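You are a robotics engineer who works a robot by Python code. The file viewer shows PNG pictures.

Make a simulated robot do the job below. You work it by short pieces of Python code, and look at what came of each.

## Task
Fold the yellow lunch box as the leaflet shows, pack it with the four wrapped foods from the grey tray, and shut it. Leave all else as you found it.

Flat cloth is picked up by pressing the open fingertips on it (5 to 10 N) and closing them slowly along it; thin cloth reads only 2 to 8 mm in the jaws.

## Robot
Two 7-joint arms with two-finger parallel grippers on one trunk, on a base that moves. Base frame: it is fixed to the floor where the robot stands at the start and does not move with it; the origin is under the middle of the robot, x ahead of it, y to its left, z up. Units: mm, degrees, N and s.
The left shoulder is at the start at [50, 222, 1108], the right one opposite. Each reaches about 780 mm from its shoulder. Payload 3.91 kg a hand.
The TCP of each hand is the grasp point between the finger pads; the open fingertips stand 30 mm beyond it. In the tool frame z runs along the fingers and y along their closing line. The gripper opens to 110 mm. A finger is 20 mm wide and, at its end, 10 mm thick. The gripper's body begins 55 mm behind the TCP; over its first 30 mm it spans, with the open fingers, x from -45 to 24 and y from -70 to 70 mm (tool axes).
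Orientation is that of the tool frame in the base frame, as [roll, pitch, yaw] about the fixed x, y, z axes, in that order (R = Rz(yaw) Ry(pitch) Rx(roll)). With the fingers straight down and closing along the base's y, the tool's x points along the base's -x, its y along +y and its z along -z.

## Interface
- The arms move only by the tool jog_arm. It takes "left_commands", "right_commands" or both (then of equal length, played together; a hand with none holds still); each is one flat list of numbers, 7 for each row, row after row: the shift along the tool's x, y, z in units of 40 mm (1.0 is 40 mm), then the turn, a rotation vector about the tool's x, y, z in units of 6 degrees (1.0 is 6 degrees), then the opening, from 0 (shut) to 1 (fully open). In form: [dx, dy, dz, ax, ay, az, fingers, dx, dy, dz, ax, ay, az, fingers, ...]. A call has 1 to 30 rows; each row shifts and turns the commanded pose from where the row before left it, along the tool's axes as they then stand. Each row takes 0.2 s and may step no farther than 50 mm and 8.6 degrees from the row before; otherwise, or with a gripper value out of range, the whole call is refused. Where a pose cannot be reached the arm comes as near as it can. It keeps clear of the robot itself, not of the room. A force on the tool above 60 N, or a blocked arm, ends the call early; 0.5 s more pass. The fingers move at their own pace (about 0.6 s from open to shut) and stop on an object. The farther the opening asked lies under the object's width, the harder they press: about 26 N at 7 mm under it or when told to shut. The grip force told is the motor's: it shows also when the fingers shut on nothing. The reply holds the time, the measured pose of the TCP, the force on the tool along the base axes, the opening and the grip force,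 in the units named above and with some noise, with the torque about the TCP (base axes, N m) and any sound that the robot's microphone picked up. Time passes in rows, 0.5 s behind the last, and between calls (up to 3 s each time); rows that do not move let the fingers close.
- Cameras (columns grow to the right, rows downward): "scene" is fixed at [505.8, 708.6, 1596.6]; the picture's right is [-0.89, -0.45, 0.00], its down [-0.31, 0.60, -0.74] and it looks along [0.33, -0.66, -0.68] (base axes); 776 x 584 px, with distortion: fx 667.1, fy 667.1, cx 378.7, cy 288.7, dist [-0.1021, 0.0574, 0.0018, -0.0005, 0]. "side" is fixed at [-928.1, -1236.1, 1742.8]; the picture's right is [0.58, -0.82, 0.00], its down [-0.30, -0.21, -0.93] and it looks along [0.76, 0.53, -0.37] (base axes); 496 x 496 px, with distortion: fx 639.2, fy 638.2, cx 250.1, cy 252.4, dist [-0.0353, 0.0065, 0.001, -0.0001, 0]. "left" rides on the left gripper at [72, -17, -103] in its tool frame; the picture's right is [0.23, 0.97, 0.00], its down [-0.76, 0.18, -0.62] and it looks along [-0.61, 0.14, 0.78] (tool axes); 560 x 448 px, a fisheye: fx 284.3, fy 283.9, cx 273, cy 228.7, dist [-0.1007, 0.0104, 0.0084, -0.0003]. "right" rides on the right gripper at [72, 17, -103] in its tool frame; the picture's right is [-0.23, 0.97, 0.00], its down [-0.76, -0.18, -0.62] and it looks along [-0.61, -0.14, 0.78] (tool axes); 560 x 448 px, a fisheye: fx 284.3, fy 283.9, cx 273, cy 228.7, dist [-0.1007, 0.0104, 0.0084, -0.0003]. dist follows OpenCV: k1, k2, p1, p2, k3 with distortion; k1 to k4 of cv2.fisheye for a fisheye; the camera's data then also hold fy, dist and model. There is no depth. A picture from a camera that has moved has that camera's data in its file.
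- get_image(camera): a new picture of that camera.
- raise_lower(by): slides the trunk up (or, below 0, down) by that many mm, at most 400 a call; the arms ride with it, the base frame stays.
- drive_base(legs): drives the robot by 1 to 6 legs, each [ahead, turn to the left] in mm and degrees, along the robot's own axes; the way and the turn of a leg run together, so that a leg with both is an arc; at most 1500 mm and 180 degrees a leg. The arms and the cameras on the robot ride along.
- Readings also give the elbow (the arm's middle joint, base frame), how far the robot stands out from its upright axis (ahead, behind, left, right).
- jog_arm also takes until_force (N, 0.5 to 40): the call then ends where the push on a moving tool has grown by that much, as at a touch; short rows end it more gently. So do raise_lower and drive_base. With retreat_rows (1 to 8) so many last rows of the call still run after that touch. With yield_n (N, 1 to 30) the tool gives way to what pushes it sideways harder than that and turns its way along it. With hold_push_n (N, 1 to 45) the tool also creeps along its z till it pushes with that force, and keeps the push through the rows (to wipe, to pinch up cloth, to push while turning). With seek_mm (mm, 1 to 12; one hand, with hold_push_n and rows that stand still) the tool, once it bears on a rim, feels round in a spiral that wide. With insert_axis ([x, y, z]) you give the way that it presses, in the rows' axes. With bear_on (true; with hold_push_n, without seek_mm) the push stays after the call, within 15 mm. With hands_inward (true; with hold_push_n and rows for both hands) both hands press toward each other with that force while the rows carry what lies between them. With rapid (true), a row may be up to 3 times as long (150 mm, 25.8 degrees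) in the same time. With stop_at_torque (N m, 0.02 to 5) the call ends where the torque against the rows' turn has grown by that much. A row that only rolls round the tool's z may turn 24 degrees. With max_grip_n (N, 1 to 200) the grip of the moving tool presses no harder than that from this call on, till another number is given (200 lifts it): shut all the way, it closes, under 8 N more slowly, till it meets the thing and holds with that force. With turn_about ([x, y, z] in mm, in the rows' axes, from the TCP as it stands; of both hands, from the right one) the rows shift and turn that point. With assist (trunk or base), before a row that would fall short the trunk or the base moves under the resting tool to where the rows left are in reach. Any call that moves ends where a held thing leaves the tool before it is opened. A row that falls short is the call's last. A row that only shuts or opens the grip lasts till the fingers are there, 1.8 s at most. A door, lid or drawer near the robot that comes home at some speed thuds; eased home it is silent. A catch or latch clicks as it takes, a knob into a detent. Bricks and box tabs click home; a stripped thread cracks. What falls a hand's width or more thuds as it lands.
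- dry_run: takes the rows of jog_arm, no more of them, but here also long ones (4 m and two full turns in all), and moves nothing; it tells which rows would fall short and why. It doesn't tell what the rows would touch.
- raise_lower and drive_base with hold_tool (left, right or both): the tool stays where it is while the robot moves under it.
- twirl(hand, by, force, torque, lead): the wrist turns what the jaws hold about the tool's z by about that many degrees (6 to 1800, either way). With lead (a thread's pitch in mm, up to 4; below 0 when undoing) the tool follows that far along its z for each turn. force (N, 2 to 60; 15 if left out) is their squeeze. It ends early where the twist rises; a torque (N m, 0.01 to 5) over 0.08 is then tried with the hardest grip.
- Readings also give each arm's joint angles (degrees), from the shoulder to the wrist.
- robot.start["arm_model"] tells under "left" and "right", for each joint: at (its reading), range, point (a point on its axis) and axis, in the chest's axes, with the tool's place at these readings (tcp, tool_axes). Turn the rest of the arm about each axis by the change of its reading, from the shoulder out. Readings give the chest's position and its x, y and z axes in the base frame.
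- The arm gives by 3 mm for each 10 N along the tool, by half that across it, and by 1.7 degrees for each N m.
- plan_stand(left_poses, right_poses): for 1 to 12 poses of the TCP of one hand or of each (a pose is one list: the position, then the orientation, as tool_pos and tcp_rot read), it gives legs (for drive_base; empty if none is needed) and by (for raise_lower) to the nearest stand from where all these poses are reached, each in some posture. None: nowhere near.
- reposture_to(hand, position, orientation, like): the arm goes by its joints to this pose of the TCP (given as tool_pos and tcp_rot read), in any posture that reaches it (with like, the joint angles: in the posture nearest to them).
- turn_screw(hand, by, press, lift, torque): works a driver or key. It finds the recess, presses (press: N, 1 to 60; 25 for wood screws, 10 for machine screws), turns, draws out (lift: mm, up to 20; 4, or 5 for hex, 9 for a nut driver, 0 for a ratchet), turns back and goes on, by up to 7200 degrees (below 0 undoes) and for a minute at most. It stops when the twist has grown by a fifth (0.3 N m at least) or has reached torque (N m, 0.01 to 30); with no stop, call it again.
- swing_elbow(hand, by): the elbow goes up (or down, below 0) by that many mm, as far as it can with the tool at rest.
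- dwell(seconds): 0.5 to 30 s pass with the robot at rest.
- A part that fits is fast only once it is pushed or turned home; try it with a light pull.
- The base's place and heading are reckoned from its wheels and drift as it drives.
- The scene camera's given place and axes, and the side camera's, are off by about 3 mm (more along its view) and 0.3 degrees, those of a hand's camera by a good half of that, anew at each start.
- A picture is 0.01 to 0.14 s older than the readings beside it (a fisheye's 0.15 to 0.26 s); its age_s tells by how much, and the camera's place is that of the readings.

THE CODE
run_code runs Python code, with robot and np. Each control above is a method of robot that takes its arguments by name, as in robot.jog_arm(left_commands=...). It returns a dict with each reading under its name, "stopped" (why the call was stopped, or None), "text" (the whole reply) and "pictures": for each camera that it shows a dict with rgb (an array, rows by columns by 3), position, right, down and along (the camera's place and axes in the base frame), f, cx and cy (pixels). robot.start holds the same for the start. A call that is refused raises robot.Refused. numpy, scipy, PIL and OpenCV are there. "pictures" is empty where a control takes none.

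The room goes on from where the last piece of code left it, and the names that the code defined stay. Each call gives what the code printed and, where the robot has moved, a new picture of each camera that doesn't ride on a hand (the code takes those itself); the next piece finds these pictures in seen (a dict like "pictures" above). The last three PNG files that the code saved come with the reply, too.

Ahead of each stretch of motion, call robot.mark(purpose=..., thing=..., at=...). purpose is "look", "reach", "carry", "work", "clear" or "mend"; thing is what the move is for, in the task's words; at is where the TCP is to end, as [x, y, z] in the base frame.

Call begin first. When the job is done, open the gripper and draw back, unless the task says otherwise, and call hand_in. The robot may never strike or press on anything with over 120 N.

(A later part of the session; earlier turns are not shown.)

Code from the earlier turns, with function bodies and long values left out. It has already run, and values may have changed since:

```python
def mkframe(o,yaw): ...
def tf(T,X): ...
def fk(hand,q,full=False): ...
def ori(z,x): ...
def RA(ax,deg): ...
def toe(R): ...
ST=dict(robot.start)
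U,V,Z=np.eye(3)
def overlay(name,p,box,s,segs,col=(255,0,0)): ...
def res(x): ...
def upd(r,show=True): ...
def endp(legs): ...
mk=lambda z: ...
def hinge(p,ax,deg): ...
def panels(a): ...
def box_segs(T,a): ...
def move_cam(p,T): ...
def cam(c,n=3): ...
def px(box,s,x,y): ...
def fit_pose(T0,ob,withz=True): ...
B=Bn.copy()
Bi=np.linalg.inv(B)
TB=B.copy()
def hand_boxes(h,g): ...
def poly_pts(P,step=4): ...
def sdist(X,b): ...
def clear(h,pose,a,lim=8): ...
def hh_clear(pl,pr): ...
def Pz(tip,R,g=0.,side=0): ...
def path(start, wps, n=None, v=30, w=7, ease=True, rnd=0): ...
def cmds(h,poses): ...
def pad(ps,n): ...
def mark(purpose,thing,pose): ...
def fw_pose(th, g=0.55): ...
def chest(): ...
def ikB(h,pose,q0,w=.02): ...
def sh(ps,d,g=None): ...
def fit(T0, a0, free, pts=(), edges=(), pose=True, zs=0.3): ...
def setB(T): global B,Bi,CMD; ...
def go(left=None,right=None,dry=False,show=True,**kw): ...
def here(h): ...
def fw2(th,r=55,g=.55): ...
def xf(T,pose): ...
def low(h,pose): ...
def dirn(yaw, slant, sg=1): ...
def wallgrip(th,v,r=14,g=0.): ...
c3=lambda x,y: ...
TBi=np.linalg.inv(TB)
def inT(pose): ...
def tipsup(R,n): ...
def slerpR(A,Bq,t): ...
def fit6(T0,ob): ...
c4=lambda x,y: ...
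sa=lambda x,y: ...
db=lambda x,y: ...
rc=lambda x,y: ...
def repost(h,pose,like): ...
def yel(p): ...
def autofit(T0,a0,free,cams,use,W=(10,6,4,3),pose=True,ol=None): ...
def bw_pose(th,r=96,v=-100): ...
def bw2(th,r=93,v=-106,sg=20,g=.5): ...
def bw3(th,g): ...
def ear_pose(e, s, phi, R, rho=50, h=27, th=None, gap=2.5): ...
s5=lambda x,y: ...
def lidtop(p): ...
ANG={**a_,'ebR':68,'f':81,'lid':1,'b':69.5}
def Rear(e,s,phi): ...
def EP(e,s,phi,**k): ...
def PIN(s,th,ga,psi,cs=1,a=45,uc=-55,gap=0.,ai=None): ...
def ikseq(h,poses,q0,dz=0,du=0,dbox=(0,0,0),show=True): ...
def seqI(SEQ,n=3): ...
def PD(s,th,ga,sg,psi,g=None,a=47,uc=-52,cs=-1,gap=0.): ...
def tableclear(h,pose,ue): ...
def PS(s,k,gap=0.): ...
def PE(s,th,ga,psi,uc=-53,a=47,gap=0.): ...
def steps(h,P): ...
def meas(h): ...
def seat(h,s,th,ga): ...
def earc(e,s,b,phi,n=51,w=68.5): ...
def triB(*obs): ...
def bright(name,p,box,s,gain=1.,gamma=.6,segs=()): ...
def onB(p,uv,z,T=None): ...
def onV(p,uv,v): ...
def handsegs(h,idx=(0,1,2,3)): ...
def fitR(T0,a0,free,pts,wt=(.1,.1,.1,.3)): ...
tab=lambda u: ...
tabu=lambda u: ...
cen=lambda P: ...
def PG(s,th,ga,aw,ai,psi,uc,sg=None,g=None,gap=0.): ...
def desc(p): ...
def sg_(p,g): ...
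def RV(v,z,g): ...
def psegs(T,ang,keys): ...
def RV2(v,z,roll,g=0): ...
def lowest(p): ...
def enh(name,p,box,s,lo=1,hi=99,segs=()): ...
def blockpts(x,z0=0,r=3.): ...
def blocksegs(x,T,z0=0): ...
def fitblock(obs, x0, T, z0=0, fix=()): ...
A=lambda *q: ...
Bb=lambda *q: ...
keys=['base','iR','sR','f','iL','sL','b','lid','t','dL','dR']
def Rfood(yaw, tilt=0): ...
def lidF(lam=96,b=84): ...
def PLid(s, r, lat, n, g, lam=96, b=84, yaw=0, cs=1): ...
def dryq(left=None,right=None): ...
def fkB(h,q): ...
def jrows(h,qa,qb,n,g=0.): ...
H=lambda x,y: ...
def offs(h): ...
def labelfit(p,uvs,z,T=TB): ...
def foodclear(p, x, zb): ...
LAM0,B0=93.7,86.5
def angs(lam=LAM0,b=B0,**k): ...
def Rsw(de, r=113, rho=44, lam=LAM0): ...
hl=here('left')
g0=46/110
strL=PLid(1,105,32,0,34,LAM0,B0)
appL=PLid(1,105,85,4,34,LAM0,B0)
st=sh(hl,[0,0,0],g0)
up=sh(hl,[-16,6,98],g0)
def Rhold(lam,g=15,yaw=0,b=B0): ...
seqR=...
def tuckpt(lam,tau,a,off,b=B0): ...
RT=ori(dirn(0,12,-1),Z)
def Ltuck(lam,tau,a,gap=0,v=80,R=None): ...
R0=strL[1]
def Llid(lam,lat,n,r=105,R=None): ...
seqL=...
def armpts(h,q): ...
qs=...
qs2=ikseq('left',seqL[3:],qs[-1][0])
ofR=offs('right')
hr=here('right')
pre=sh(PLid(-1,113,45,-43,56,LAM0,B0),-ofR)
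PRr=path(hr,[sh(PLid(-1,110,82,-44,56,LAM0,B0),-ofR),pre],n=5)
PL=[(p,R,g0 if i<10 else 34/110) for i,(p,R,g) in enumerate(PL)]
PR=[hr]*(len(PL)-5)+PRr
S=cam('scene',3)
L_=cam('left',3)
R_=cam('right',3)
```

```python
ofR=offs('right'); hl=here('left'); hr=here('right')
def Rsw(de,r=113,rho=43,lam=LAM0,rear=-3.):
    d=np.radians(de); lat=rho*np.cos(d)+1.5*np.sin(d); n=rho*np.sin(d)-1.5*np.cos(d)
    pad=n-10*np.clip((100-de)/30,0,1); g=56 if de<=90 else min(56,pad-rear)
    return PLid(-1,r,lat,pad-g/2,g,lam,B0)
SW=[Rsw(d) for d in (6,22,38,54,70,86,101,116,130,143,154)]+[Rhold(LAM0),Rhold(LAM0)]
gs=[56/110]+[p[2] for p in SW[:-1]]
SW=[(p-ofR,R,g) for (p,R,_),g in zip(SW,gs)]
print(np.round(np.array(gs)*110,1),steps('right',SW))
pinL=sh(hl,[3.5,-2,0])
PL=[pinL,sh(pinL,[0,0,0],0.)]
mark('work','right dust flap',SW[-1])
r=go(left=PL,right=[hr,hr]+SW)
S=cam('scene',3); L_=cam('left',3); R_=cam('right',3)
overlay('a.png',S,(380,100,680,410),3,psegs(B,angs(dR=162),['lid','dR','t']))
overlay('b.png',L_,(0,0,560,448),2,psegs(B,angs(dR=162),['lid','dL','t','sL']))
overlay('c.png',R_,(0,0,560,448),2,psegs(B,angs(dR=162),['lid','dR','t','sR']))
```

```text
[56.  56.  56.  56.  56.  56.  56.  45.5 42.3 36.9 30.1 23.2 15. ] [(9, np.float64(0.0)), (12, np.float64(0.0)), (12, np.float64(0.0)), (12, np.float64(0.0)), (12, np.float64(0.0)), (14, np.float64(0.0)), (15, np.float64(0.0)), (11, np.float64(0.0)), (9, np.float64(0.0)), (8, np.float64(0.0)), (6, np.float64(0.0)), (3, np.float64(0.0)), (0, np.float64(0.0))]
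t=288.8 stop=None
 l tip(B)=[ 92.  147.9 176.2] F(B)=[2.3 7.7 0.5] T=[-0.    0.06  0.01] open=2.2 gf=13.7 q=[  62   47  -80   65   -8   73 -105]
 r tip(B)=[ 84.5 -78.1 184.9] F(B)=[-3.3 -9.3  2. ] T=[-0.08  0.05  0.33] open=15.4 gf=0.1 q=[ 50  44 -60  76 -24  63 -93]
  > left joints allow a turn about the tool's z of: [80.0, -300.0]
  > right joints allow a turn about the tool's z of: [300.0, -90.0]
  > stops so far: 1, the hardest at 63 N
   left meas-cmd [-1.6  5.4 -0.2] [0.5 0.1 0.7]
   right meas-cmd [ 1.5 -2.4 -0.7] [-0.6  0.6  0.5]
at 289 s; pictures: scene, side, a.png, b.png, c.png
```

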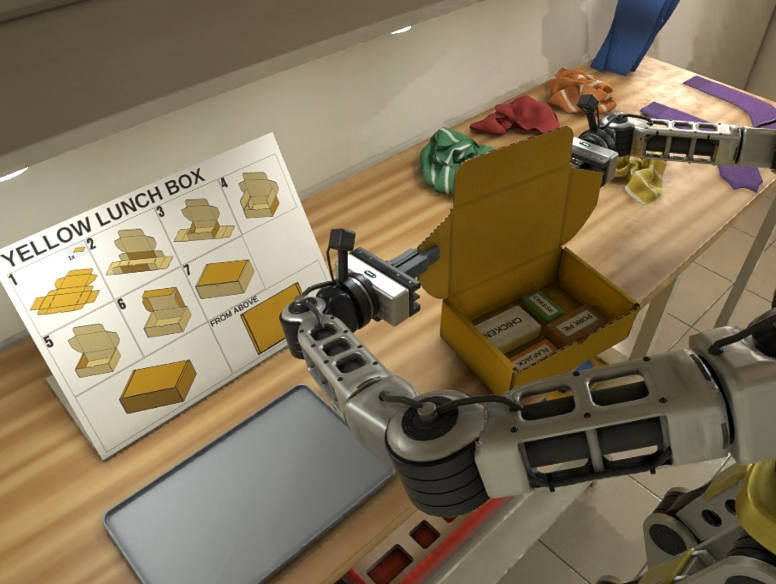

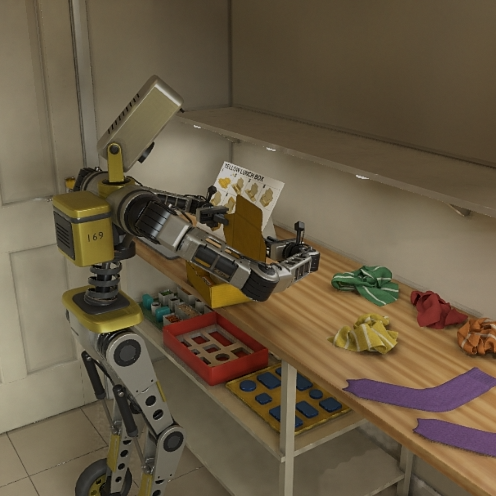

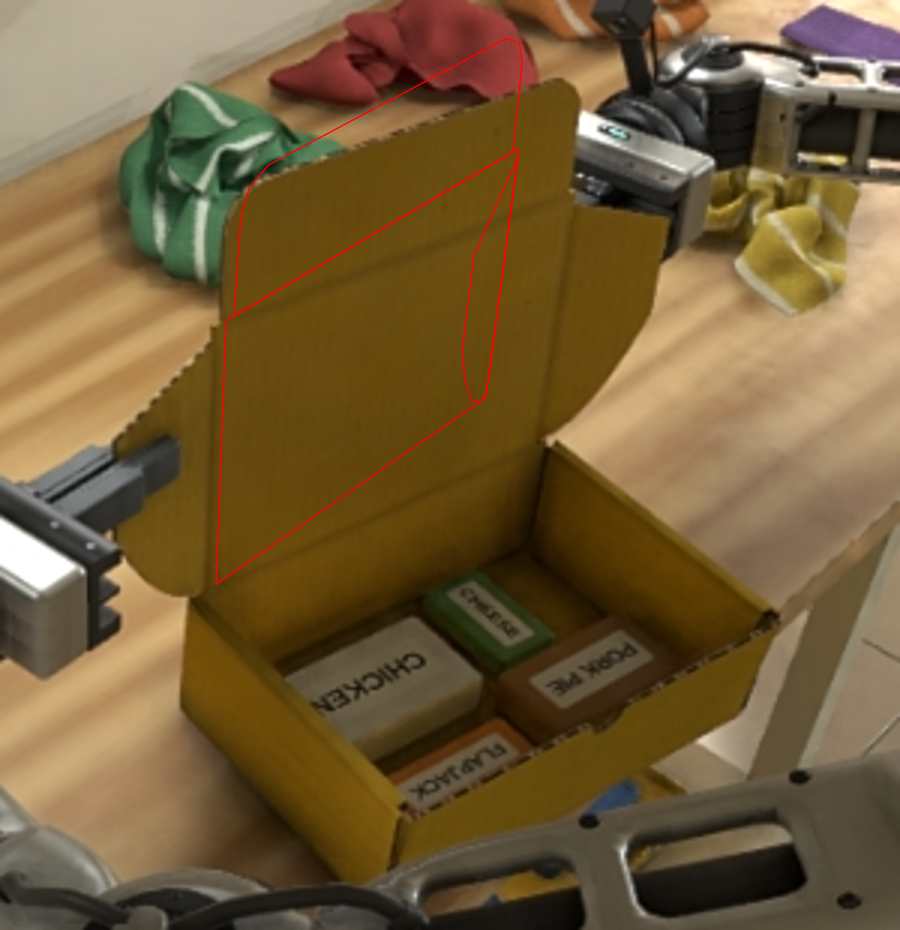

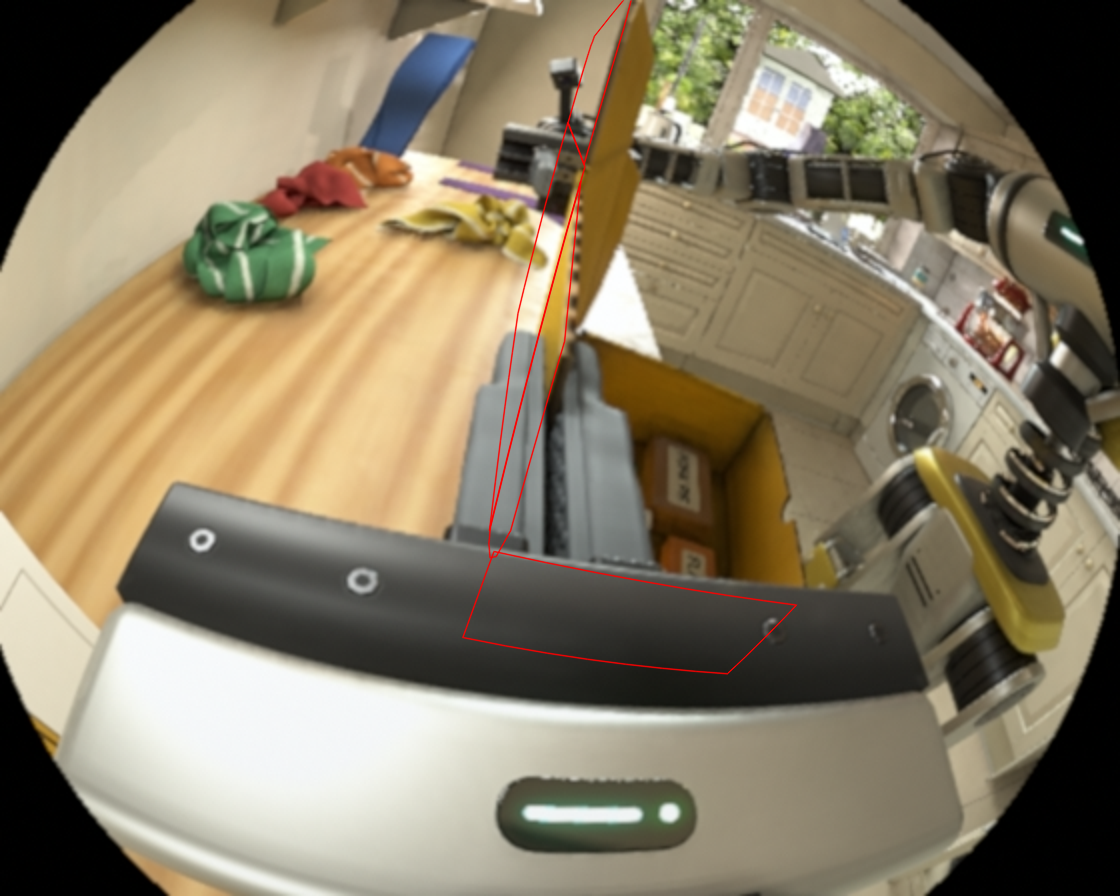

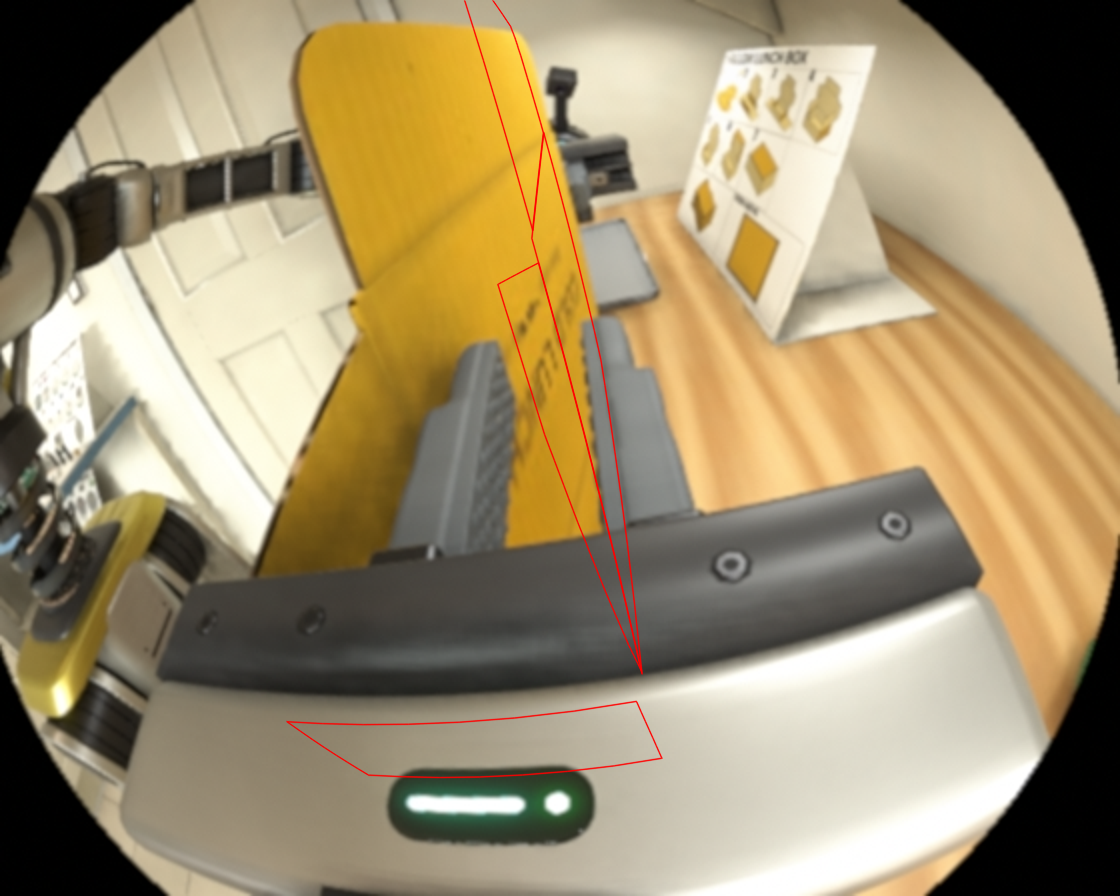

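```python
D=cam('side',4)
P3=lambda x,y:px((380,100),3,x,y)
T0=B@mkframe([90,114,0],-11)@mkframe([-90,-112,0],0)
T,a=fit(T0,angs(dR=15,dL=-10),['b','lid','dR','dL'],pts=[(S,'sL',3,P3(400,812)),(S,'sL',2,P3(189,598)),(S,'sL',1,P3(182,708)),(S,'sR',3,P3(776,614)),(S,'sR',2,P3(555,441)),(S,'dR',5,P3(669,213)),(S,'dL',5,P3(113,443)),(S,'lid',2,P3(219,322)),(R_,'lid',3,H(352,300))])
T,a=autofit(T,a,['b','lid','dR','dL','t'],[S,D,R_],['t','dL','dR','sR','f','sL'],W=(4,3))
print('table',tf(TBi,T[:3,3]),toe(TB[:3,:3].T@T[:3,:3]),'in B',tf(Bi,T[:3,3]))
print('left crease at r=105 in B',np.round(tf(Bi@T,panels(a)['lid'][1]*.325+panels(a)['lid'][2]*.675),1))
overlay('a.png',S,(380,100,680,410),3,psegs(T,a,keys))
overlay('b.png',L_,(0,0,560,448),2,psegs(T,a,['lid','dL','t','sL','dR']))
overlay('c.png',R_,(0,0,560,448),2,psegs(T,a,['lid','dR','t','sR']))
```

```text
dpose [-0.22  3.7  -0.34 -1.72] {'b': 82.9, 'lid': 4.3, 'dR': 9.4, 'dL': 11.4} rms 0.86
n 298 med 0.51 dpose [-2.6   2.61 -0.42] {'b': 78.9, 'lid': 9.0, 'dR': 13.1, 'dL': 17.5, 't': 1.0}
table [-37.76 142.27  -1.72] [  0.     0.   -11.77] in B [-21.26  27.97  -1.72]
left crease at r=105 in B [ 96.2 118.4 174.8]
at 289 s; pictures: a.png, b.png, c.png
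```

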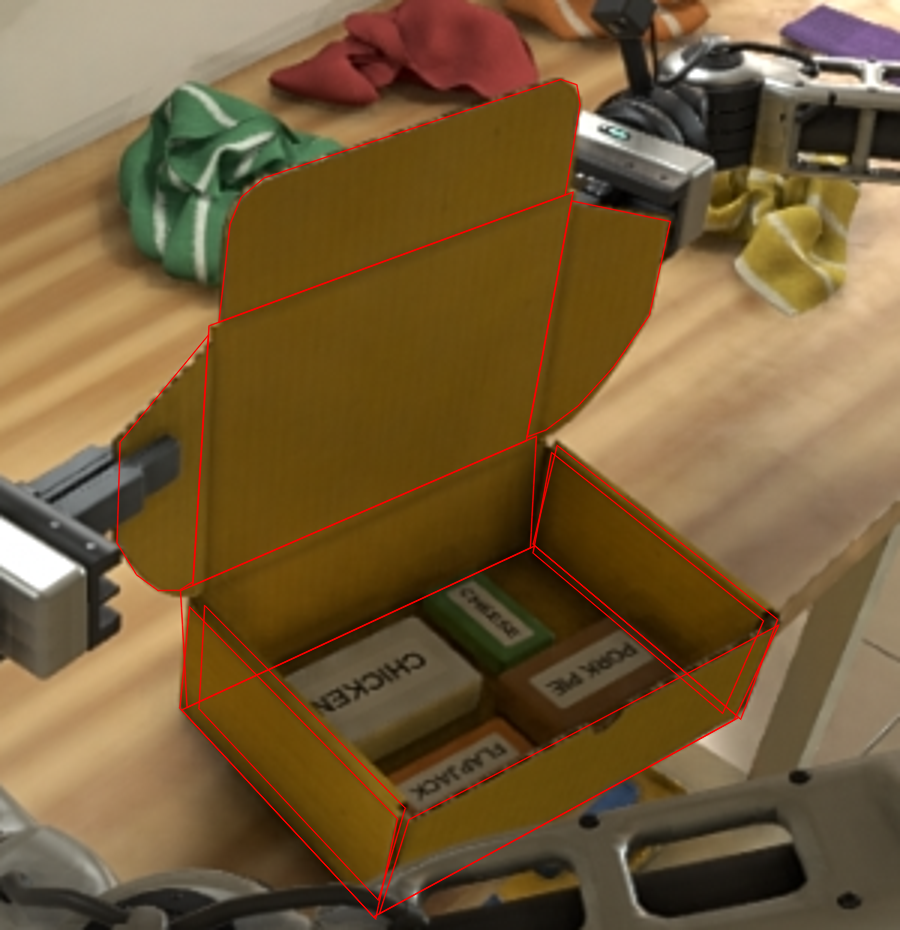

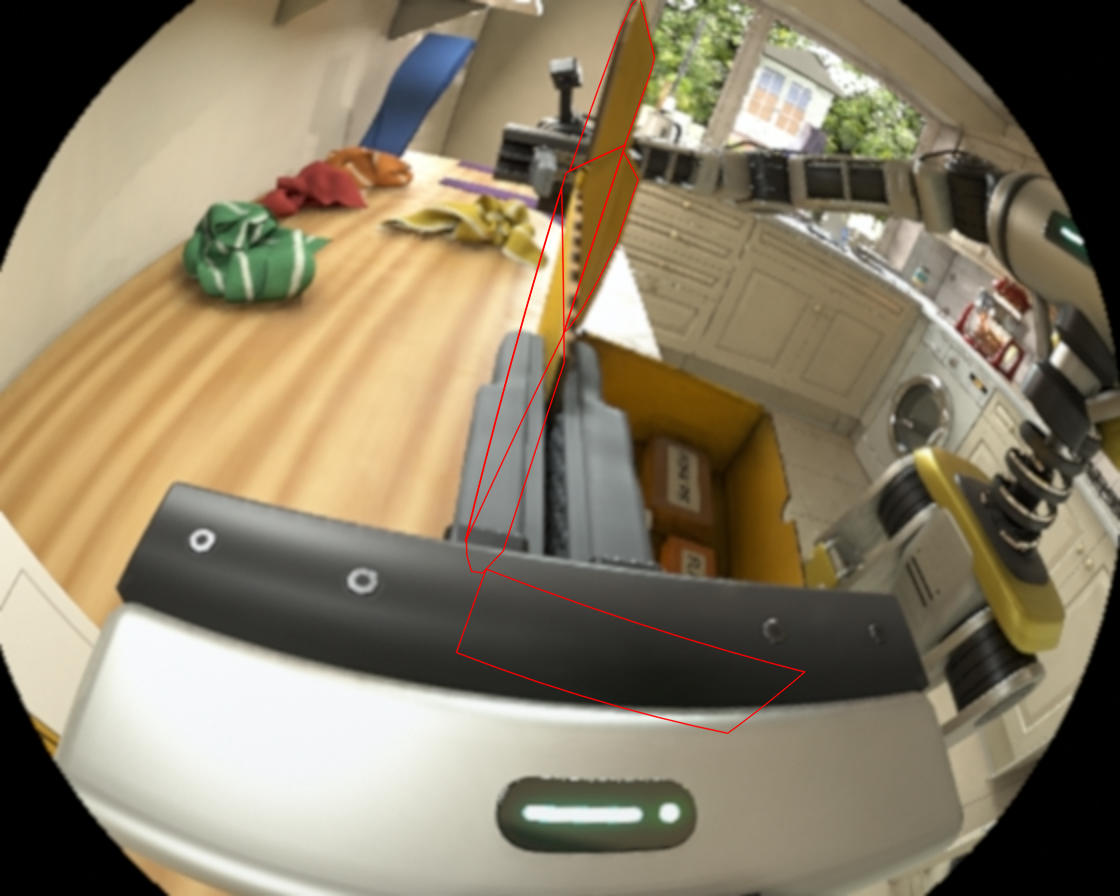

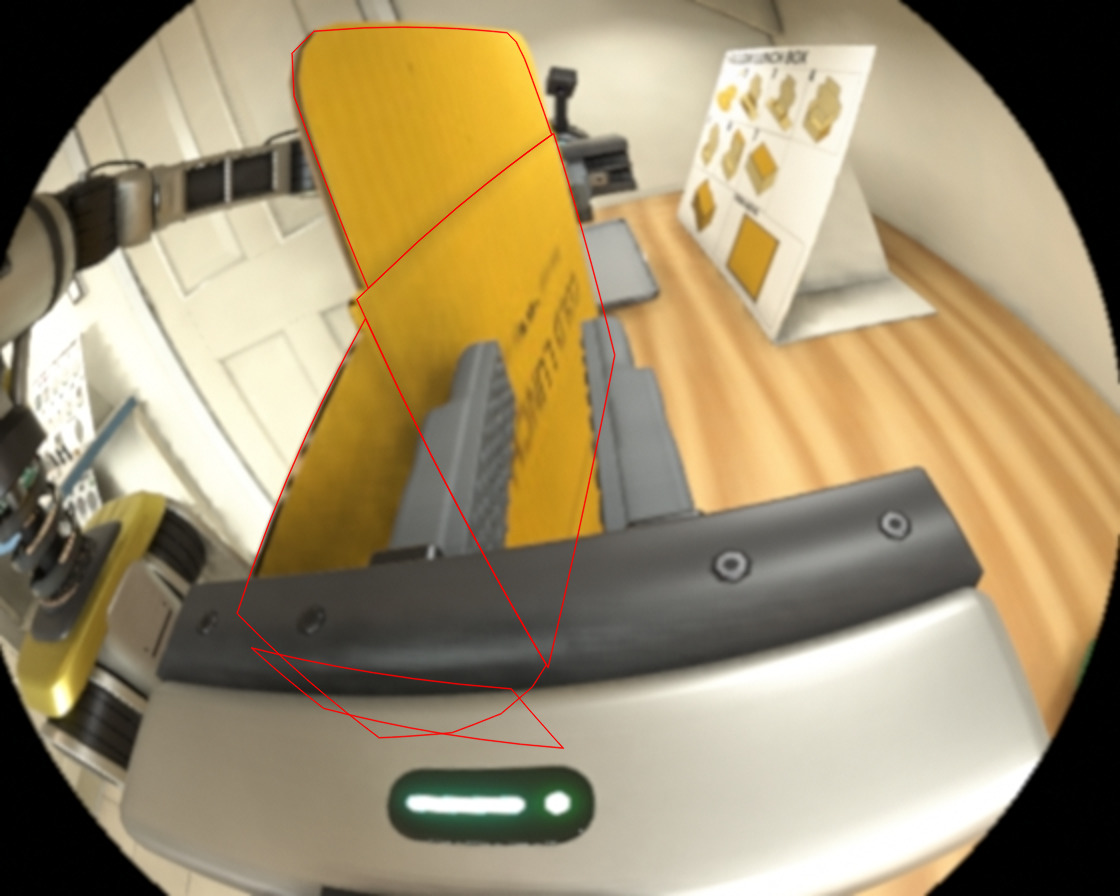

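```python
hl=here('left'); hr=here('right')
pre=sh(PLid(-1,113,51,-50,56,LAM0,B0),-ofR)
PR=path(hr,[sh(hr,[12,-45,0],15/110),pre],n=6); PR=[(p,R,15/110 if i<3 else 56/110) for i,(p,R,g) in enumerate(PR)]
tipL=hl[0]+30*hl[1][:,2]; deep=Pz([tipL[0]-1.5,95,tipL[2]],RA(Z,1.5)@hl[1],22/110)
PL=[hl,hl,sh(hl,[0,0,0],22/110)]+path(sh(hl,[0,0,0],22/110),[deep],n=4)+[sh(deep,[0,0,0],0.)]*3
print(desc(hl),desc(deep),steps('left',PL),steps('right',PR))
mark('mend','lunch box, turned by the flap fold',deep)
r=go(left=PL,right=PR,max_grip_n=200)
S=cam('scene',3); L_=cam('left',3); R_=cam('right',3); D=cam('side',3)
overlay('a.png',S,(380,100,680,410),3,psegs(B,angs(),keys))
overlay('b.png',L_,(0,0,560,448),2,psegs(B,angs(),['lid','dL','t','sR']))
overlay('c.png',R_,(0,0,560,448),2,psegs(B,angs(),['lid','dR','t','sR']))
```

```text
tip [ 93.3 142.5 176.6] z [ 0. -1.  0.] x [0.06 0.   1.  ] g 0.0 tip [ 91.8  95.  176.6] z [ 0.03 -1.    0.  ] x [0.06 0.   1.  ] g 22.0 [(0, np.float64(0.0)), (0, np.float64(0.0)), (0, np.float64(0.0)), (10, np.float64(0.3)), (18, np.float64(0.6)), (13, np.float64(0.4)), (6, np.float64(0.2)), (0, np.float64(0.0)), (0, np.float64(0.0)), (0, np.float64(0.0))] [(13, np.float64(0.0)), (23, np.float64(0.0)), (23, np.float64(0.0)), (23, np.float64(0.0)), (17, np.float64(0.0)), (8, np.float64(0.0))]
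t=291.4 stop=None
 l tip(B)=[ 89.4  94.1 178.3] F(B)=[ 0.3 -0.4  0.6] T=[-0.2   0.05 -0.08] open=2.4 gf=26.5 q=[  62   45  -82   71   -7   63 -105]
 r tip(B)=[ 139.1 -162.8  180.1] F(B)=[-0.1  0.2 -0.5] T=[-0.03  0.01  0.  ] open=55.5 gf=0.1 q=[ 58  38 -60  46 -24  85 -97]
  > left joints allow a turn about the tool's z of: [90.0, -300.0]
  > right joints allow a turn about the tool's z of: [290.0, -80.0]
  > stops so far: 1, the hardest at 63 N
   left meas-cmd [-2.2 -0.9  1.7] [ 0.2  0.2 -0.2]
   left meanF [-0.47  0.63 -0.05]
   right meas-cmd [ 0.4  1.9 -2. ] [-0.5  0.4 -0. ]
   right meanF [-0.01 -0.04 -0.08]
at 291 s; pictures: scene, side, a.png, b.png, c.png
```

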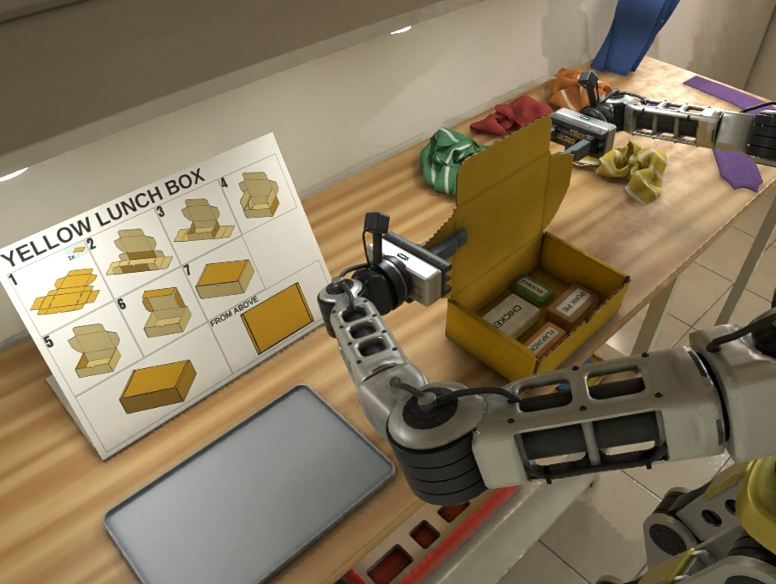

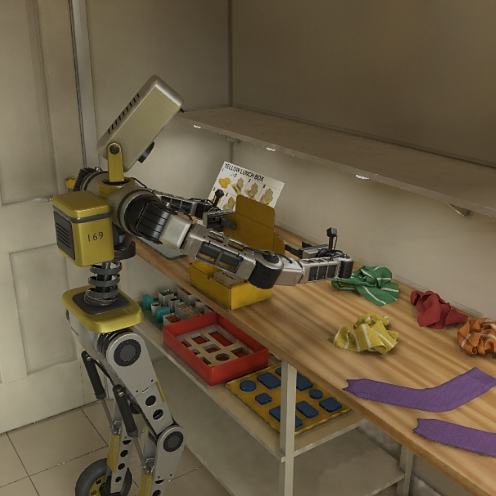

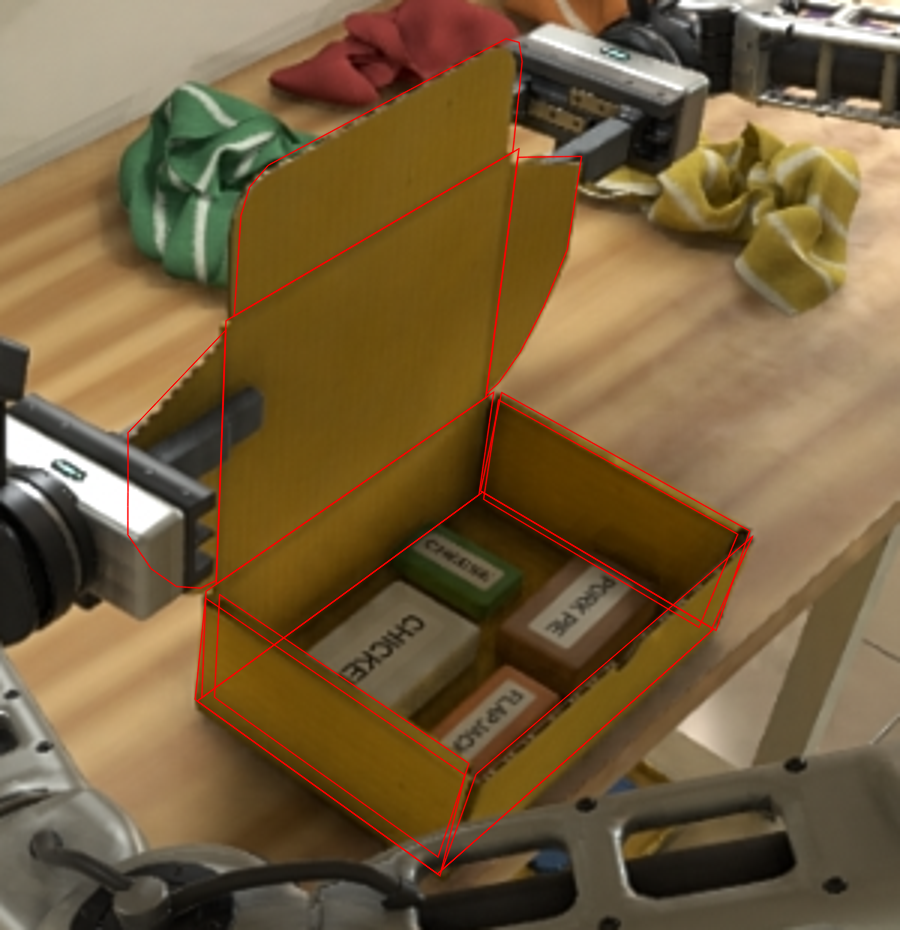

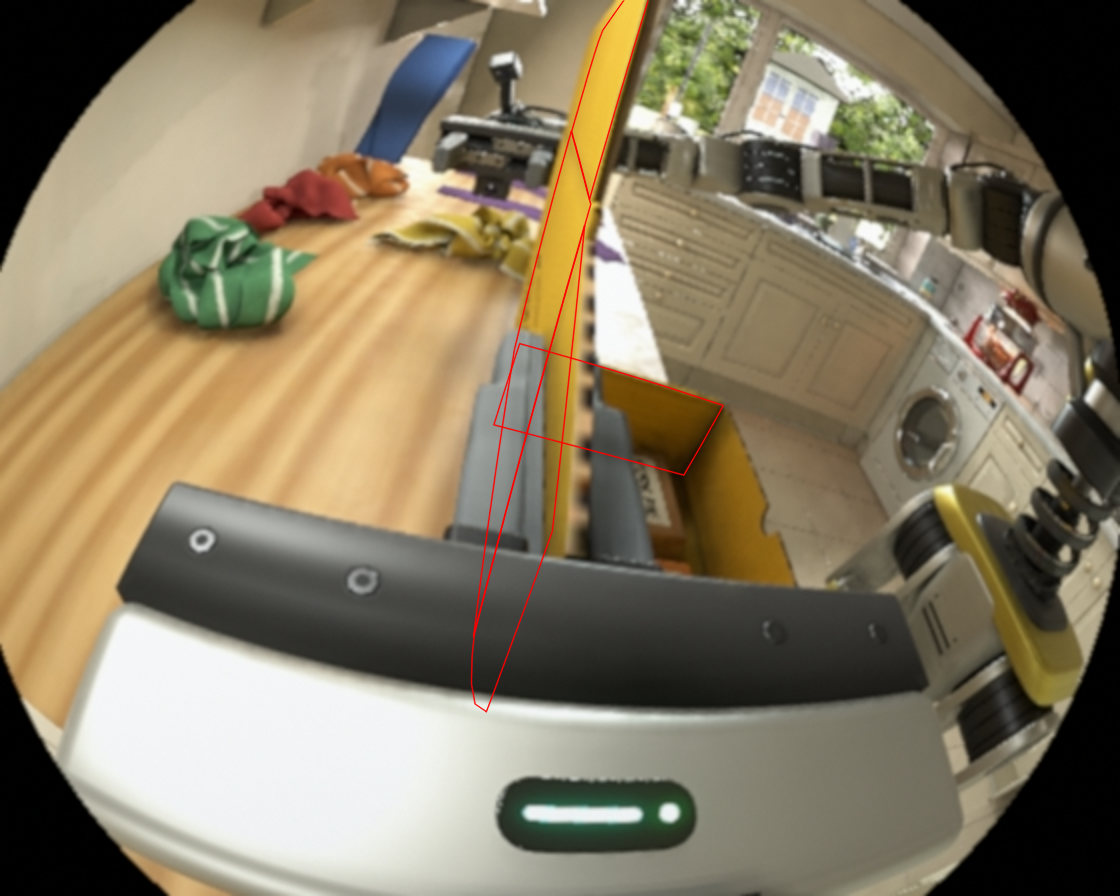

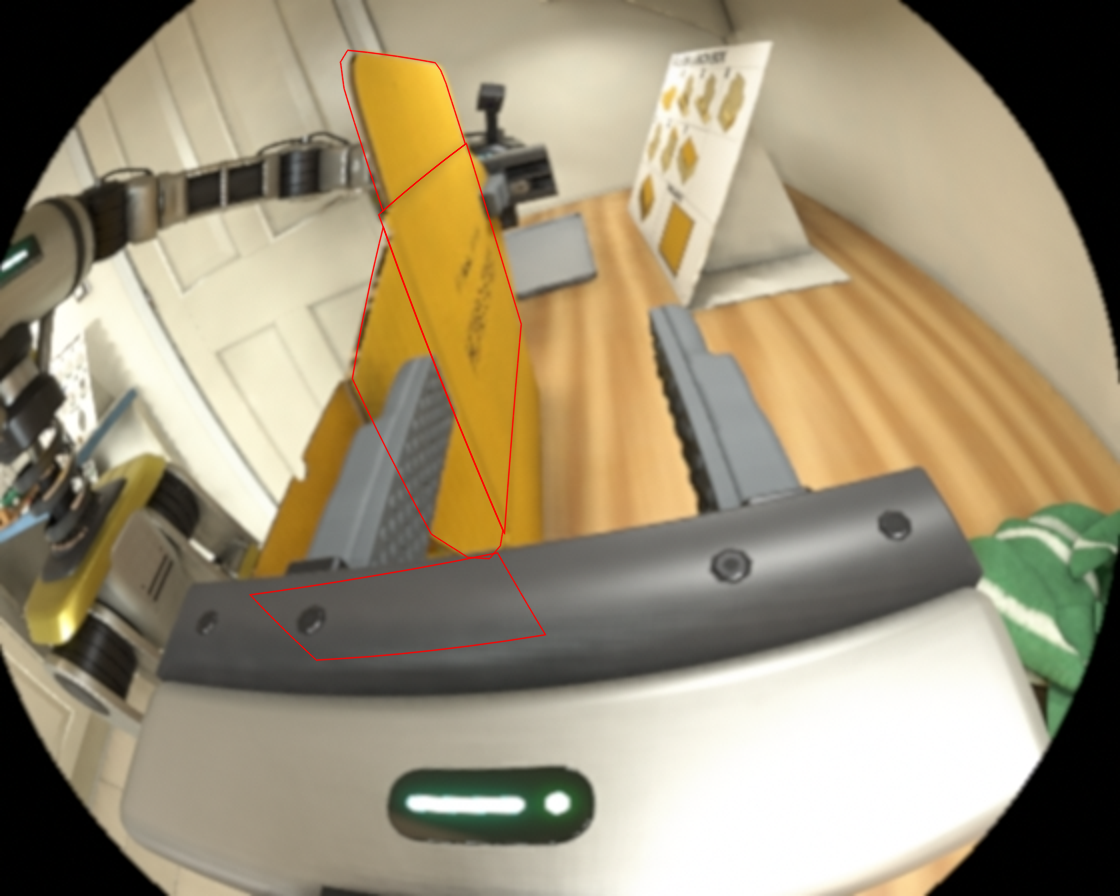

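```python
S=cam('scene',12)
bb=(470,260,620,370)
bright('a.png',S,bb,7,gain=1.3,gamma=.7)
bright('b.png',S,bb,7,gain=1.3,gamma=.7,segs=blocksegs([-28.6,-57,90,90,50,23],B)+blocksegs([-37.4,43.6,90,90,36,17],B)+blocksegs([23,49,90,110,55,29],B)+blocksegs([36.6,-50.4,0,65,40,16],B)+psegs(B,ANG,['iR']))
L_=cam('left',8); bright('c.png',L_,(290,170,420,300),7,gain=1.3,gamma=.7,segs=blocksegs([-28.6,-57,90,90,50,23],B)+psegs(B,ANG,['iR']))
```

```text
at 291 s; pictures: a.png, b.png, c.png
```

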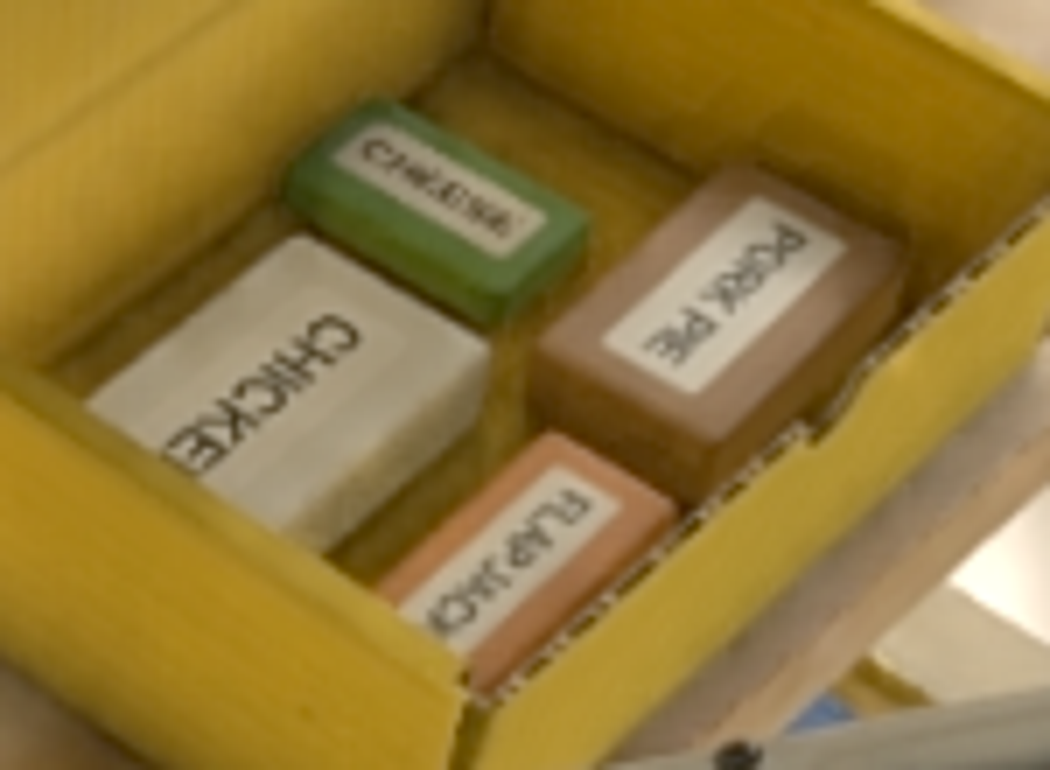

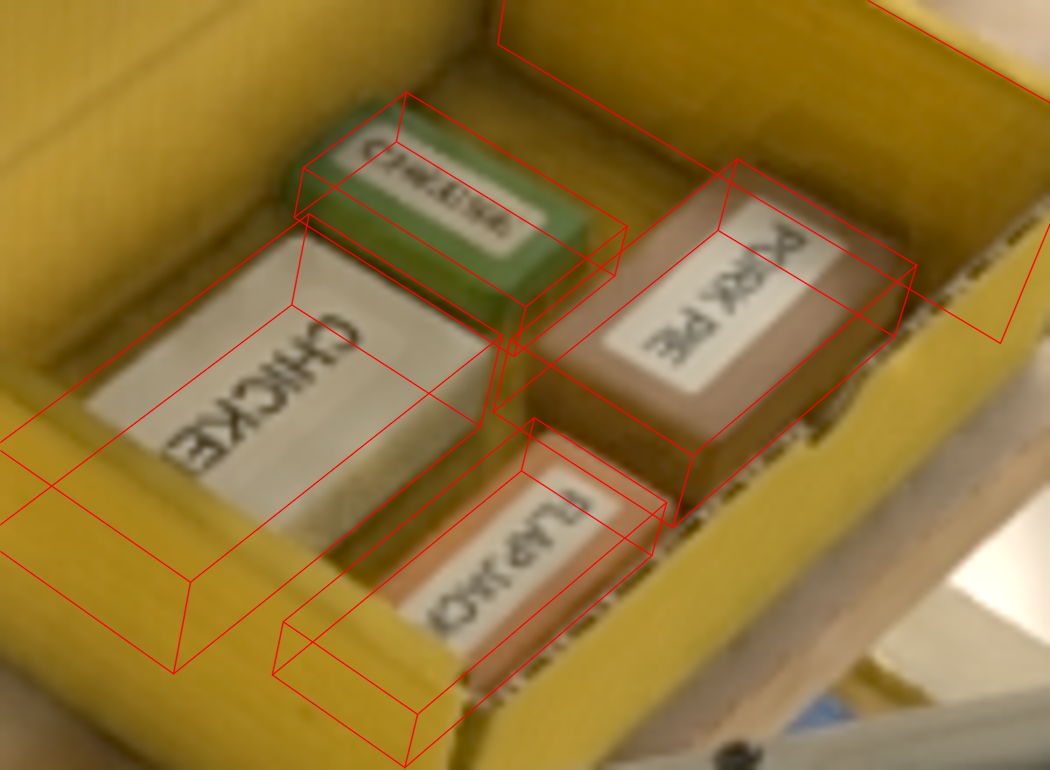

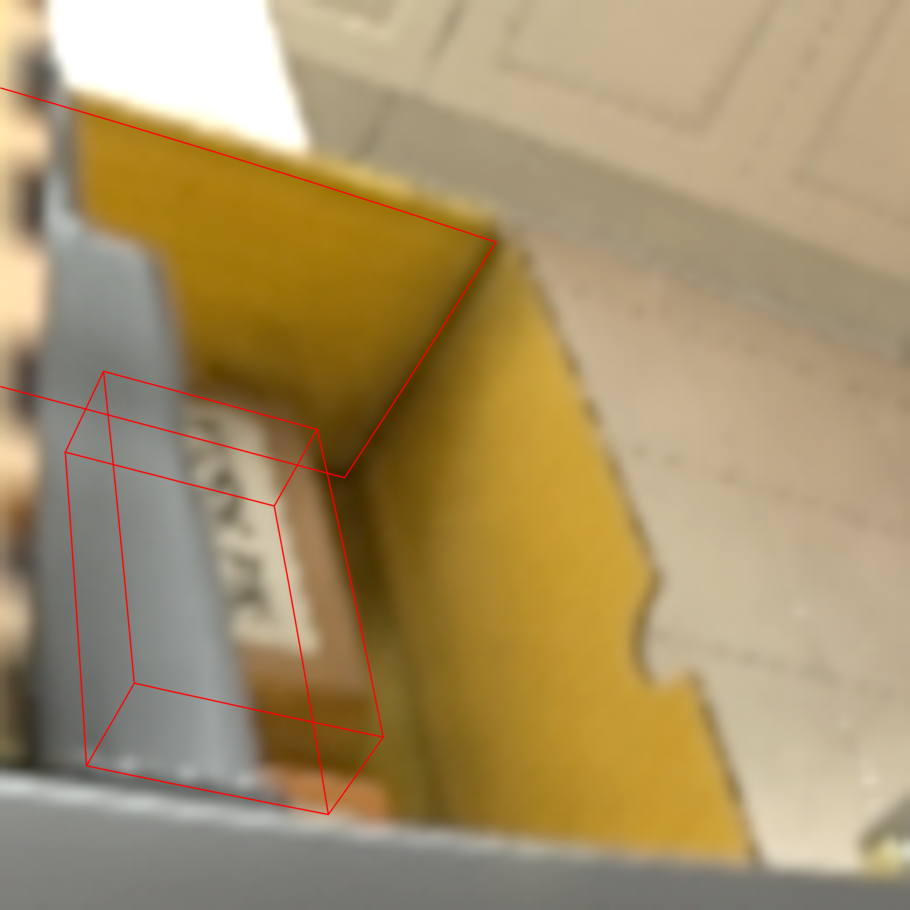

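```python
Q=np.array([onB(S,px(bb,7,*q),22.5) for q in ((757,195),(850,243),(695,395),(602,343))]); print('pie by scene',Q.mean(0),np.degrees(np.arctan2(*((Q[2]+Q[3]-Q[0]-Q[1])[[1,0]]))))
Q=np.array([onB(S,px(bb,7,*q),15.7) for q in ((380,120),(550,215),(503,260),(330,163))]); print('cheese by scene',Q.mean(0))
hr=here('right'); Rg=ori(dirn(0,75,1),V)
hov=Pz([-29,-84,48],Rg,58/110)
P=path(hr,[sh(hr,[-6,-38,-3]),Pz([45,-200,160],slerpR(hr[1],Rg,.42),58/110),Pz([-27,-100,105],Rg,58/110),hov],v=44,w=8,rnd=.4)
P=[(p,R,56/110 if i<3 else 60/110) for i,(p,R,g) in enumerate(P)]
print(len(P),[clear('right',p,angs(),9) for p in P],dryq(right=P),min(hh_clear(meas('left'),p) for p in P))
print(clear('right',Pz([-29,-79,11],Rg,60/110),angs(),9))
```

```text
pie by scene [-28.44 -62.09  22.5 ] 93.58874193992435
cheese by scene [ 42.31 -48.59  15.7 ]
14 [[], [], [], [], [], [], [], [], [], [], [], [], [], []] every row is in reach (134, 'tip+', 'cam')
['tip+/base 8', 'tip-/base 8', 'fin-/f 7']
at 291 s; pictures: scene, side
```

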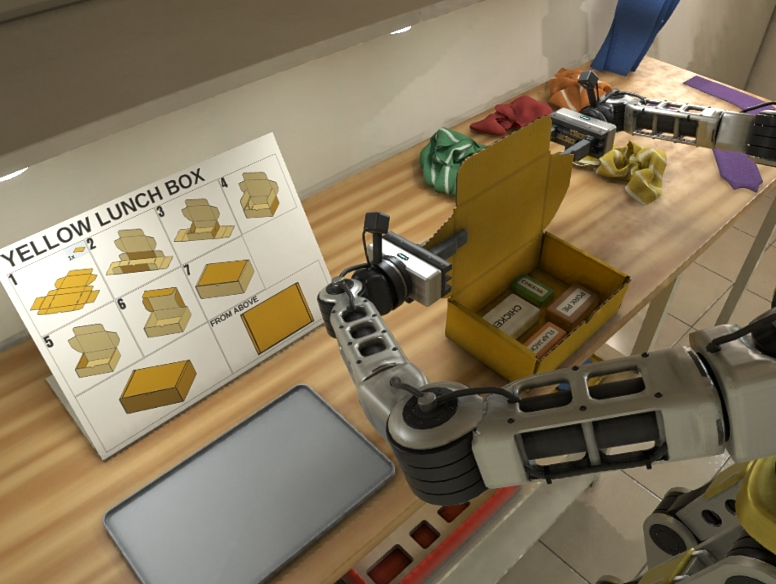

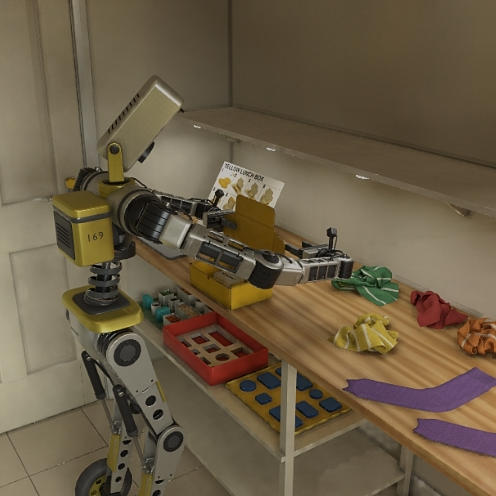

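```python
Q=np.array([onB(S,P3(*q),22.5) for q in ((595,571),(632,594),(557,651),(523,630))]); print('pie before, by scene',Q.mean(0))
print('label near corner by left cam',onB(L_,px((290,170),7,320,655),22.5))
for q in ((560,100),(650,152)): print('right wall foot by scene',onB(S,px(bb,7,*q),0))
for q in ((880,8),(1040,98)): print('right wall top inner edge by scene',onB(S,px(bb,7,*q),72))
```

```text
pie before, by scene [-29.34 -56.69  22.5 ]
label near corner by left cam [-43.42 -30.86  22.5 ]
right wall foot by scene [  50.7  -112.79    0.  ]
right wall foot by scene [  24.06 -113.29   -0.  ]
right wall top inner edge by scene [ -21.27 -116.78   72.  ]
right wall top inner edge by scene [ -63.86 -116.8    72.  ]
at 291 s; pictures: none, as the robot has not moved
```

```python
Rg=RA(Z,3.5)@Rg; hov=Pz([-27.5,-86,46],Rg,60/110)
P=path(hr,[sh(hr,[-6,-38,-3]),Pz([45,-200,160],slerpR(hr[1],Rg,.42),58/110),Pz([-26,-100,105],Rg,58/110),hov],v=44,w=8,rnd=.4)
P=[(p,R,56/110 if i<3 else 60/110) for i,(p,R,g) in enumerate(P)]
assert not any(clear('right',p,angs(),6) for p in P)
mark('mend','pork pie, slid to the wall',hov)
r=go(right=P)
R_=cam('right',3)
bright('c.png',R_,(0,0,560,448),2,gain=1.1,gamma=.8,segs=blocksegs([-28.5,-63,93.6,90,50,23],B)+psegs(B,ANG,['iR','f']))
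```

```text
t=294.7 stop=None
 l tip(B)=[ 89.5  94.3 178.3] F(B)=[-0.2  0.2 -0.4] T=[-0.28  0.   -0.07] open=2.4 gf=26.5 q=[  62   44  -82   71   -7   64 -105]
 r tip(B)=[-26.8 -85.7  45.8] F(B)=[ 0.4 -0.5 -0.4] T=[-0.    0.01  0.01] open=60.1 gf=0.1 q=[  73   42  -91  111 -101   69  -24]
  > right joints allow a turn about the tool's z of: [200.0, -150.0]
  > stops so far: 1, the hardest at 63 N
   right meas-cmd [ 1.   0.5 -0.1] [-0.4  0.5  0. ]
at 295 s; pictures: scene, side, c.png
```

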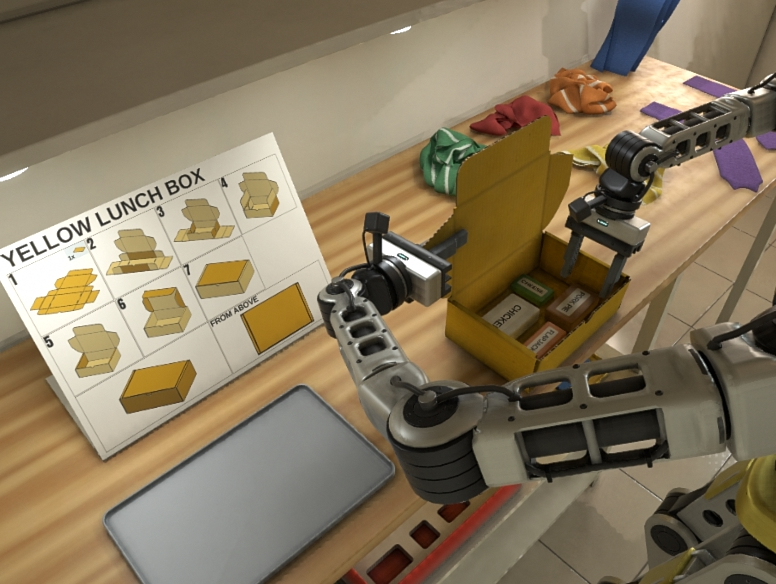

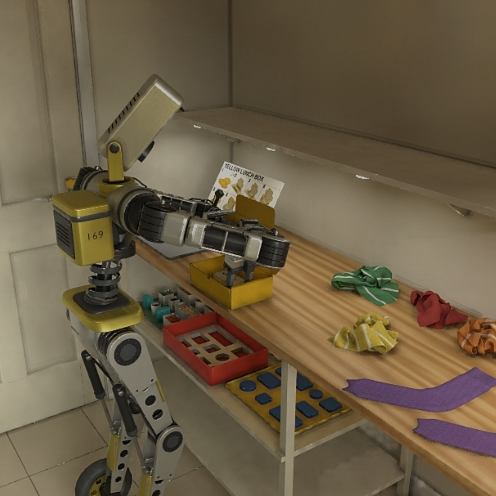

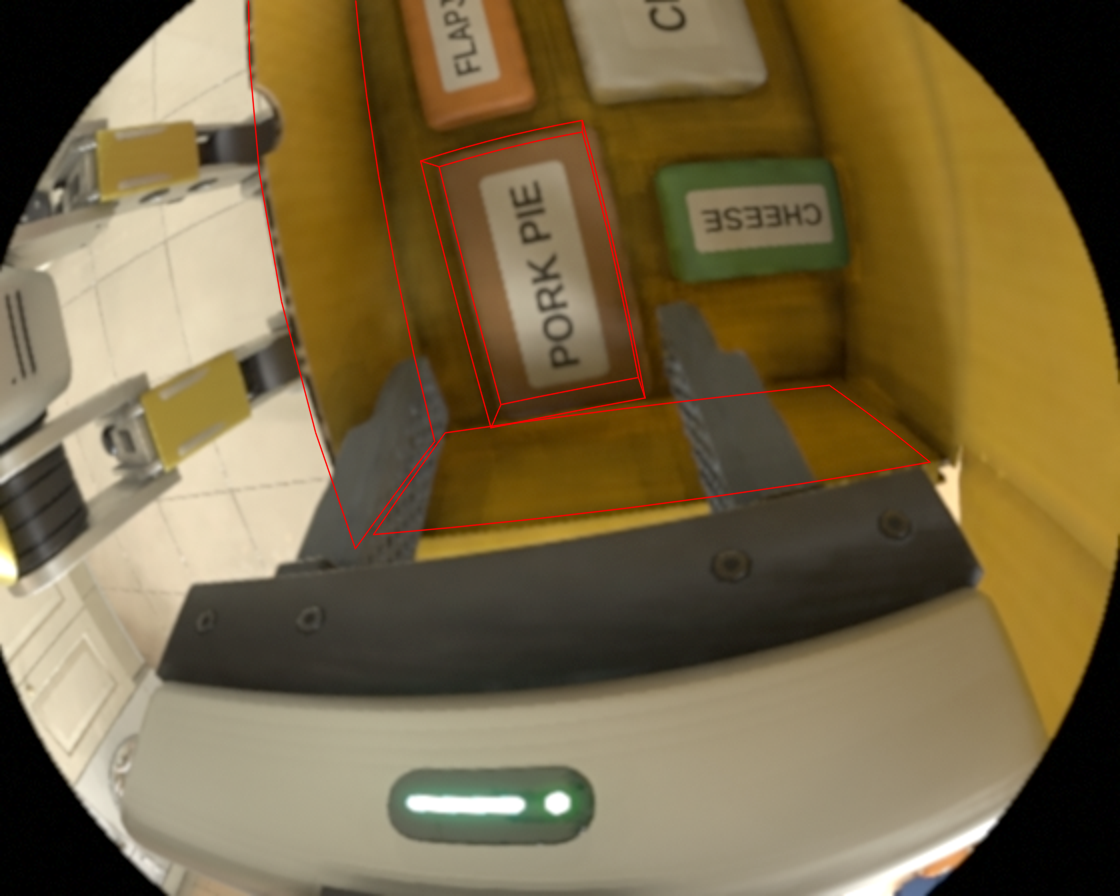

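```python
labelfit(R_,[(530,390),(612,375),(560,157),(477,177)],22.5,B)
for nm,q,z in (('flapjack end',(440,130),8),('flapjack end',(530,108),8),('chicken end',(605,103),10),('chicken end',(755,88),10),('cheese corner',(680,281),13),('cheese corner',(657,170),13),('wall foot',(760,392),0),('wall foot',(655,402),0),('wall top',(600,514),72),('back foot',(845,340),0),('front foot',(400,260),0)): print(nm,np.round(onB(R_,H(*q),z),1))
```

```text
centre [-25.2 -63.5  22.5] yaw 93.7 size 70.1 x 25.7
flapjack end [-51.9  -7.6   8. ]
flapjack end [-21.6  -6.4   8. ]
chicken end [ 2.4 -8.7 10. ]
chicken end [54.5 -4.6 10. ]
cheese corner [ 16.2 -72.   13. ]
cheese corner [ 14.4 -34.6  13. ]
wall foot [  44.4 -117.2    0. ]
wall foot [   4.4 -116.4    0. ]
wall top [ -17.5 -117.6   72. ]
back foot [  81.7 -100.     0. ]
front foot [-76.1 -50.5   0. ]
at 295 s; pictures: none, as the robot has not moved
```

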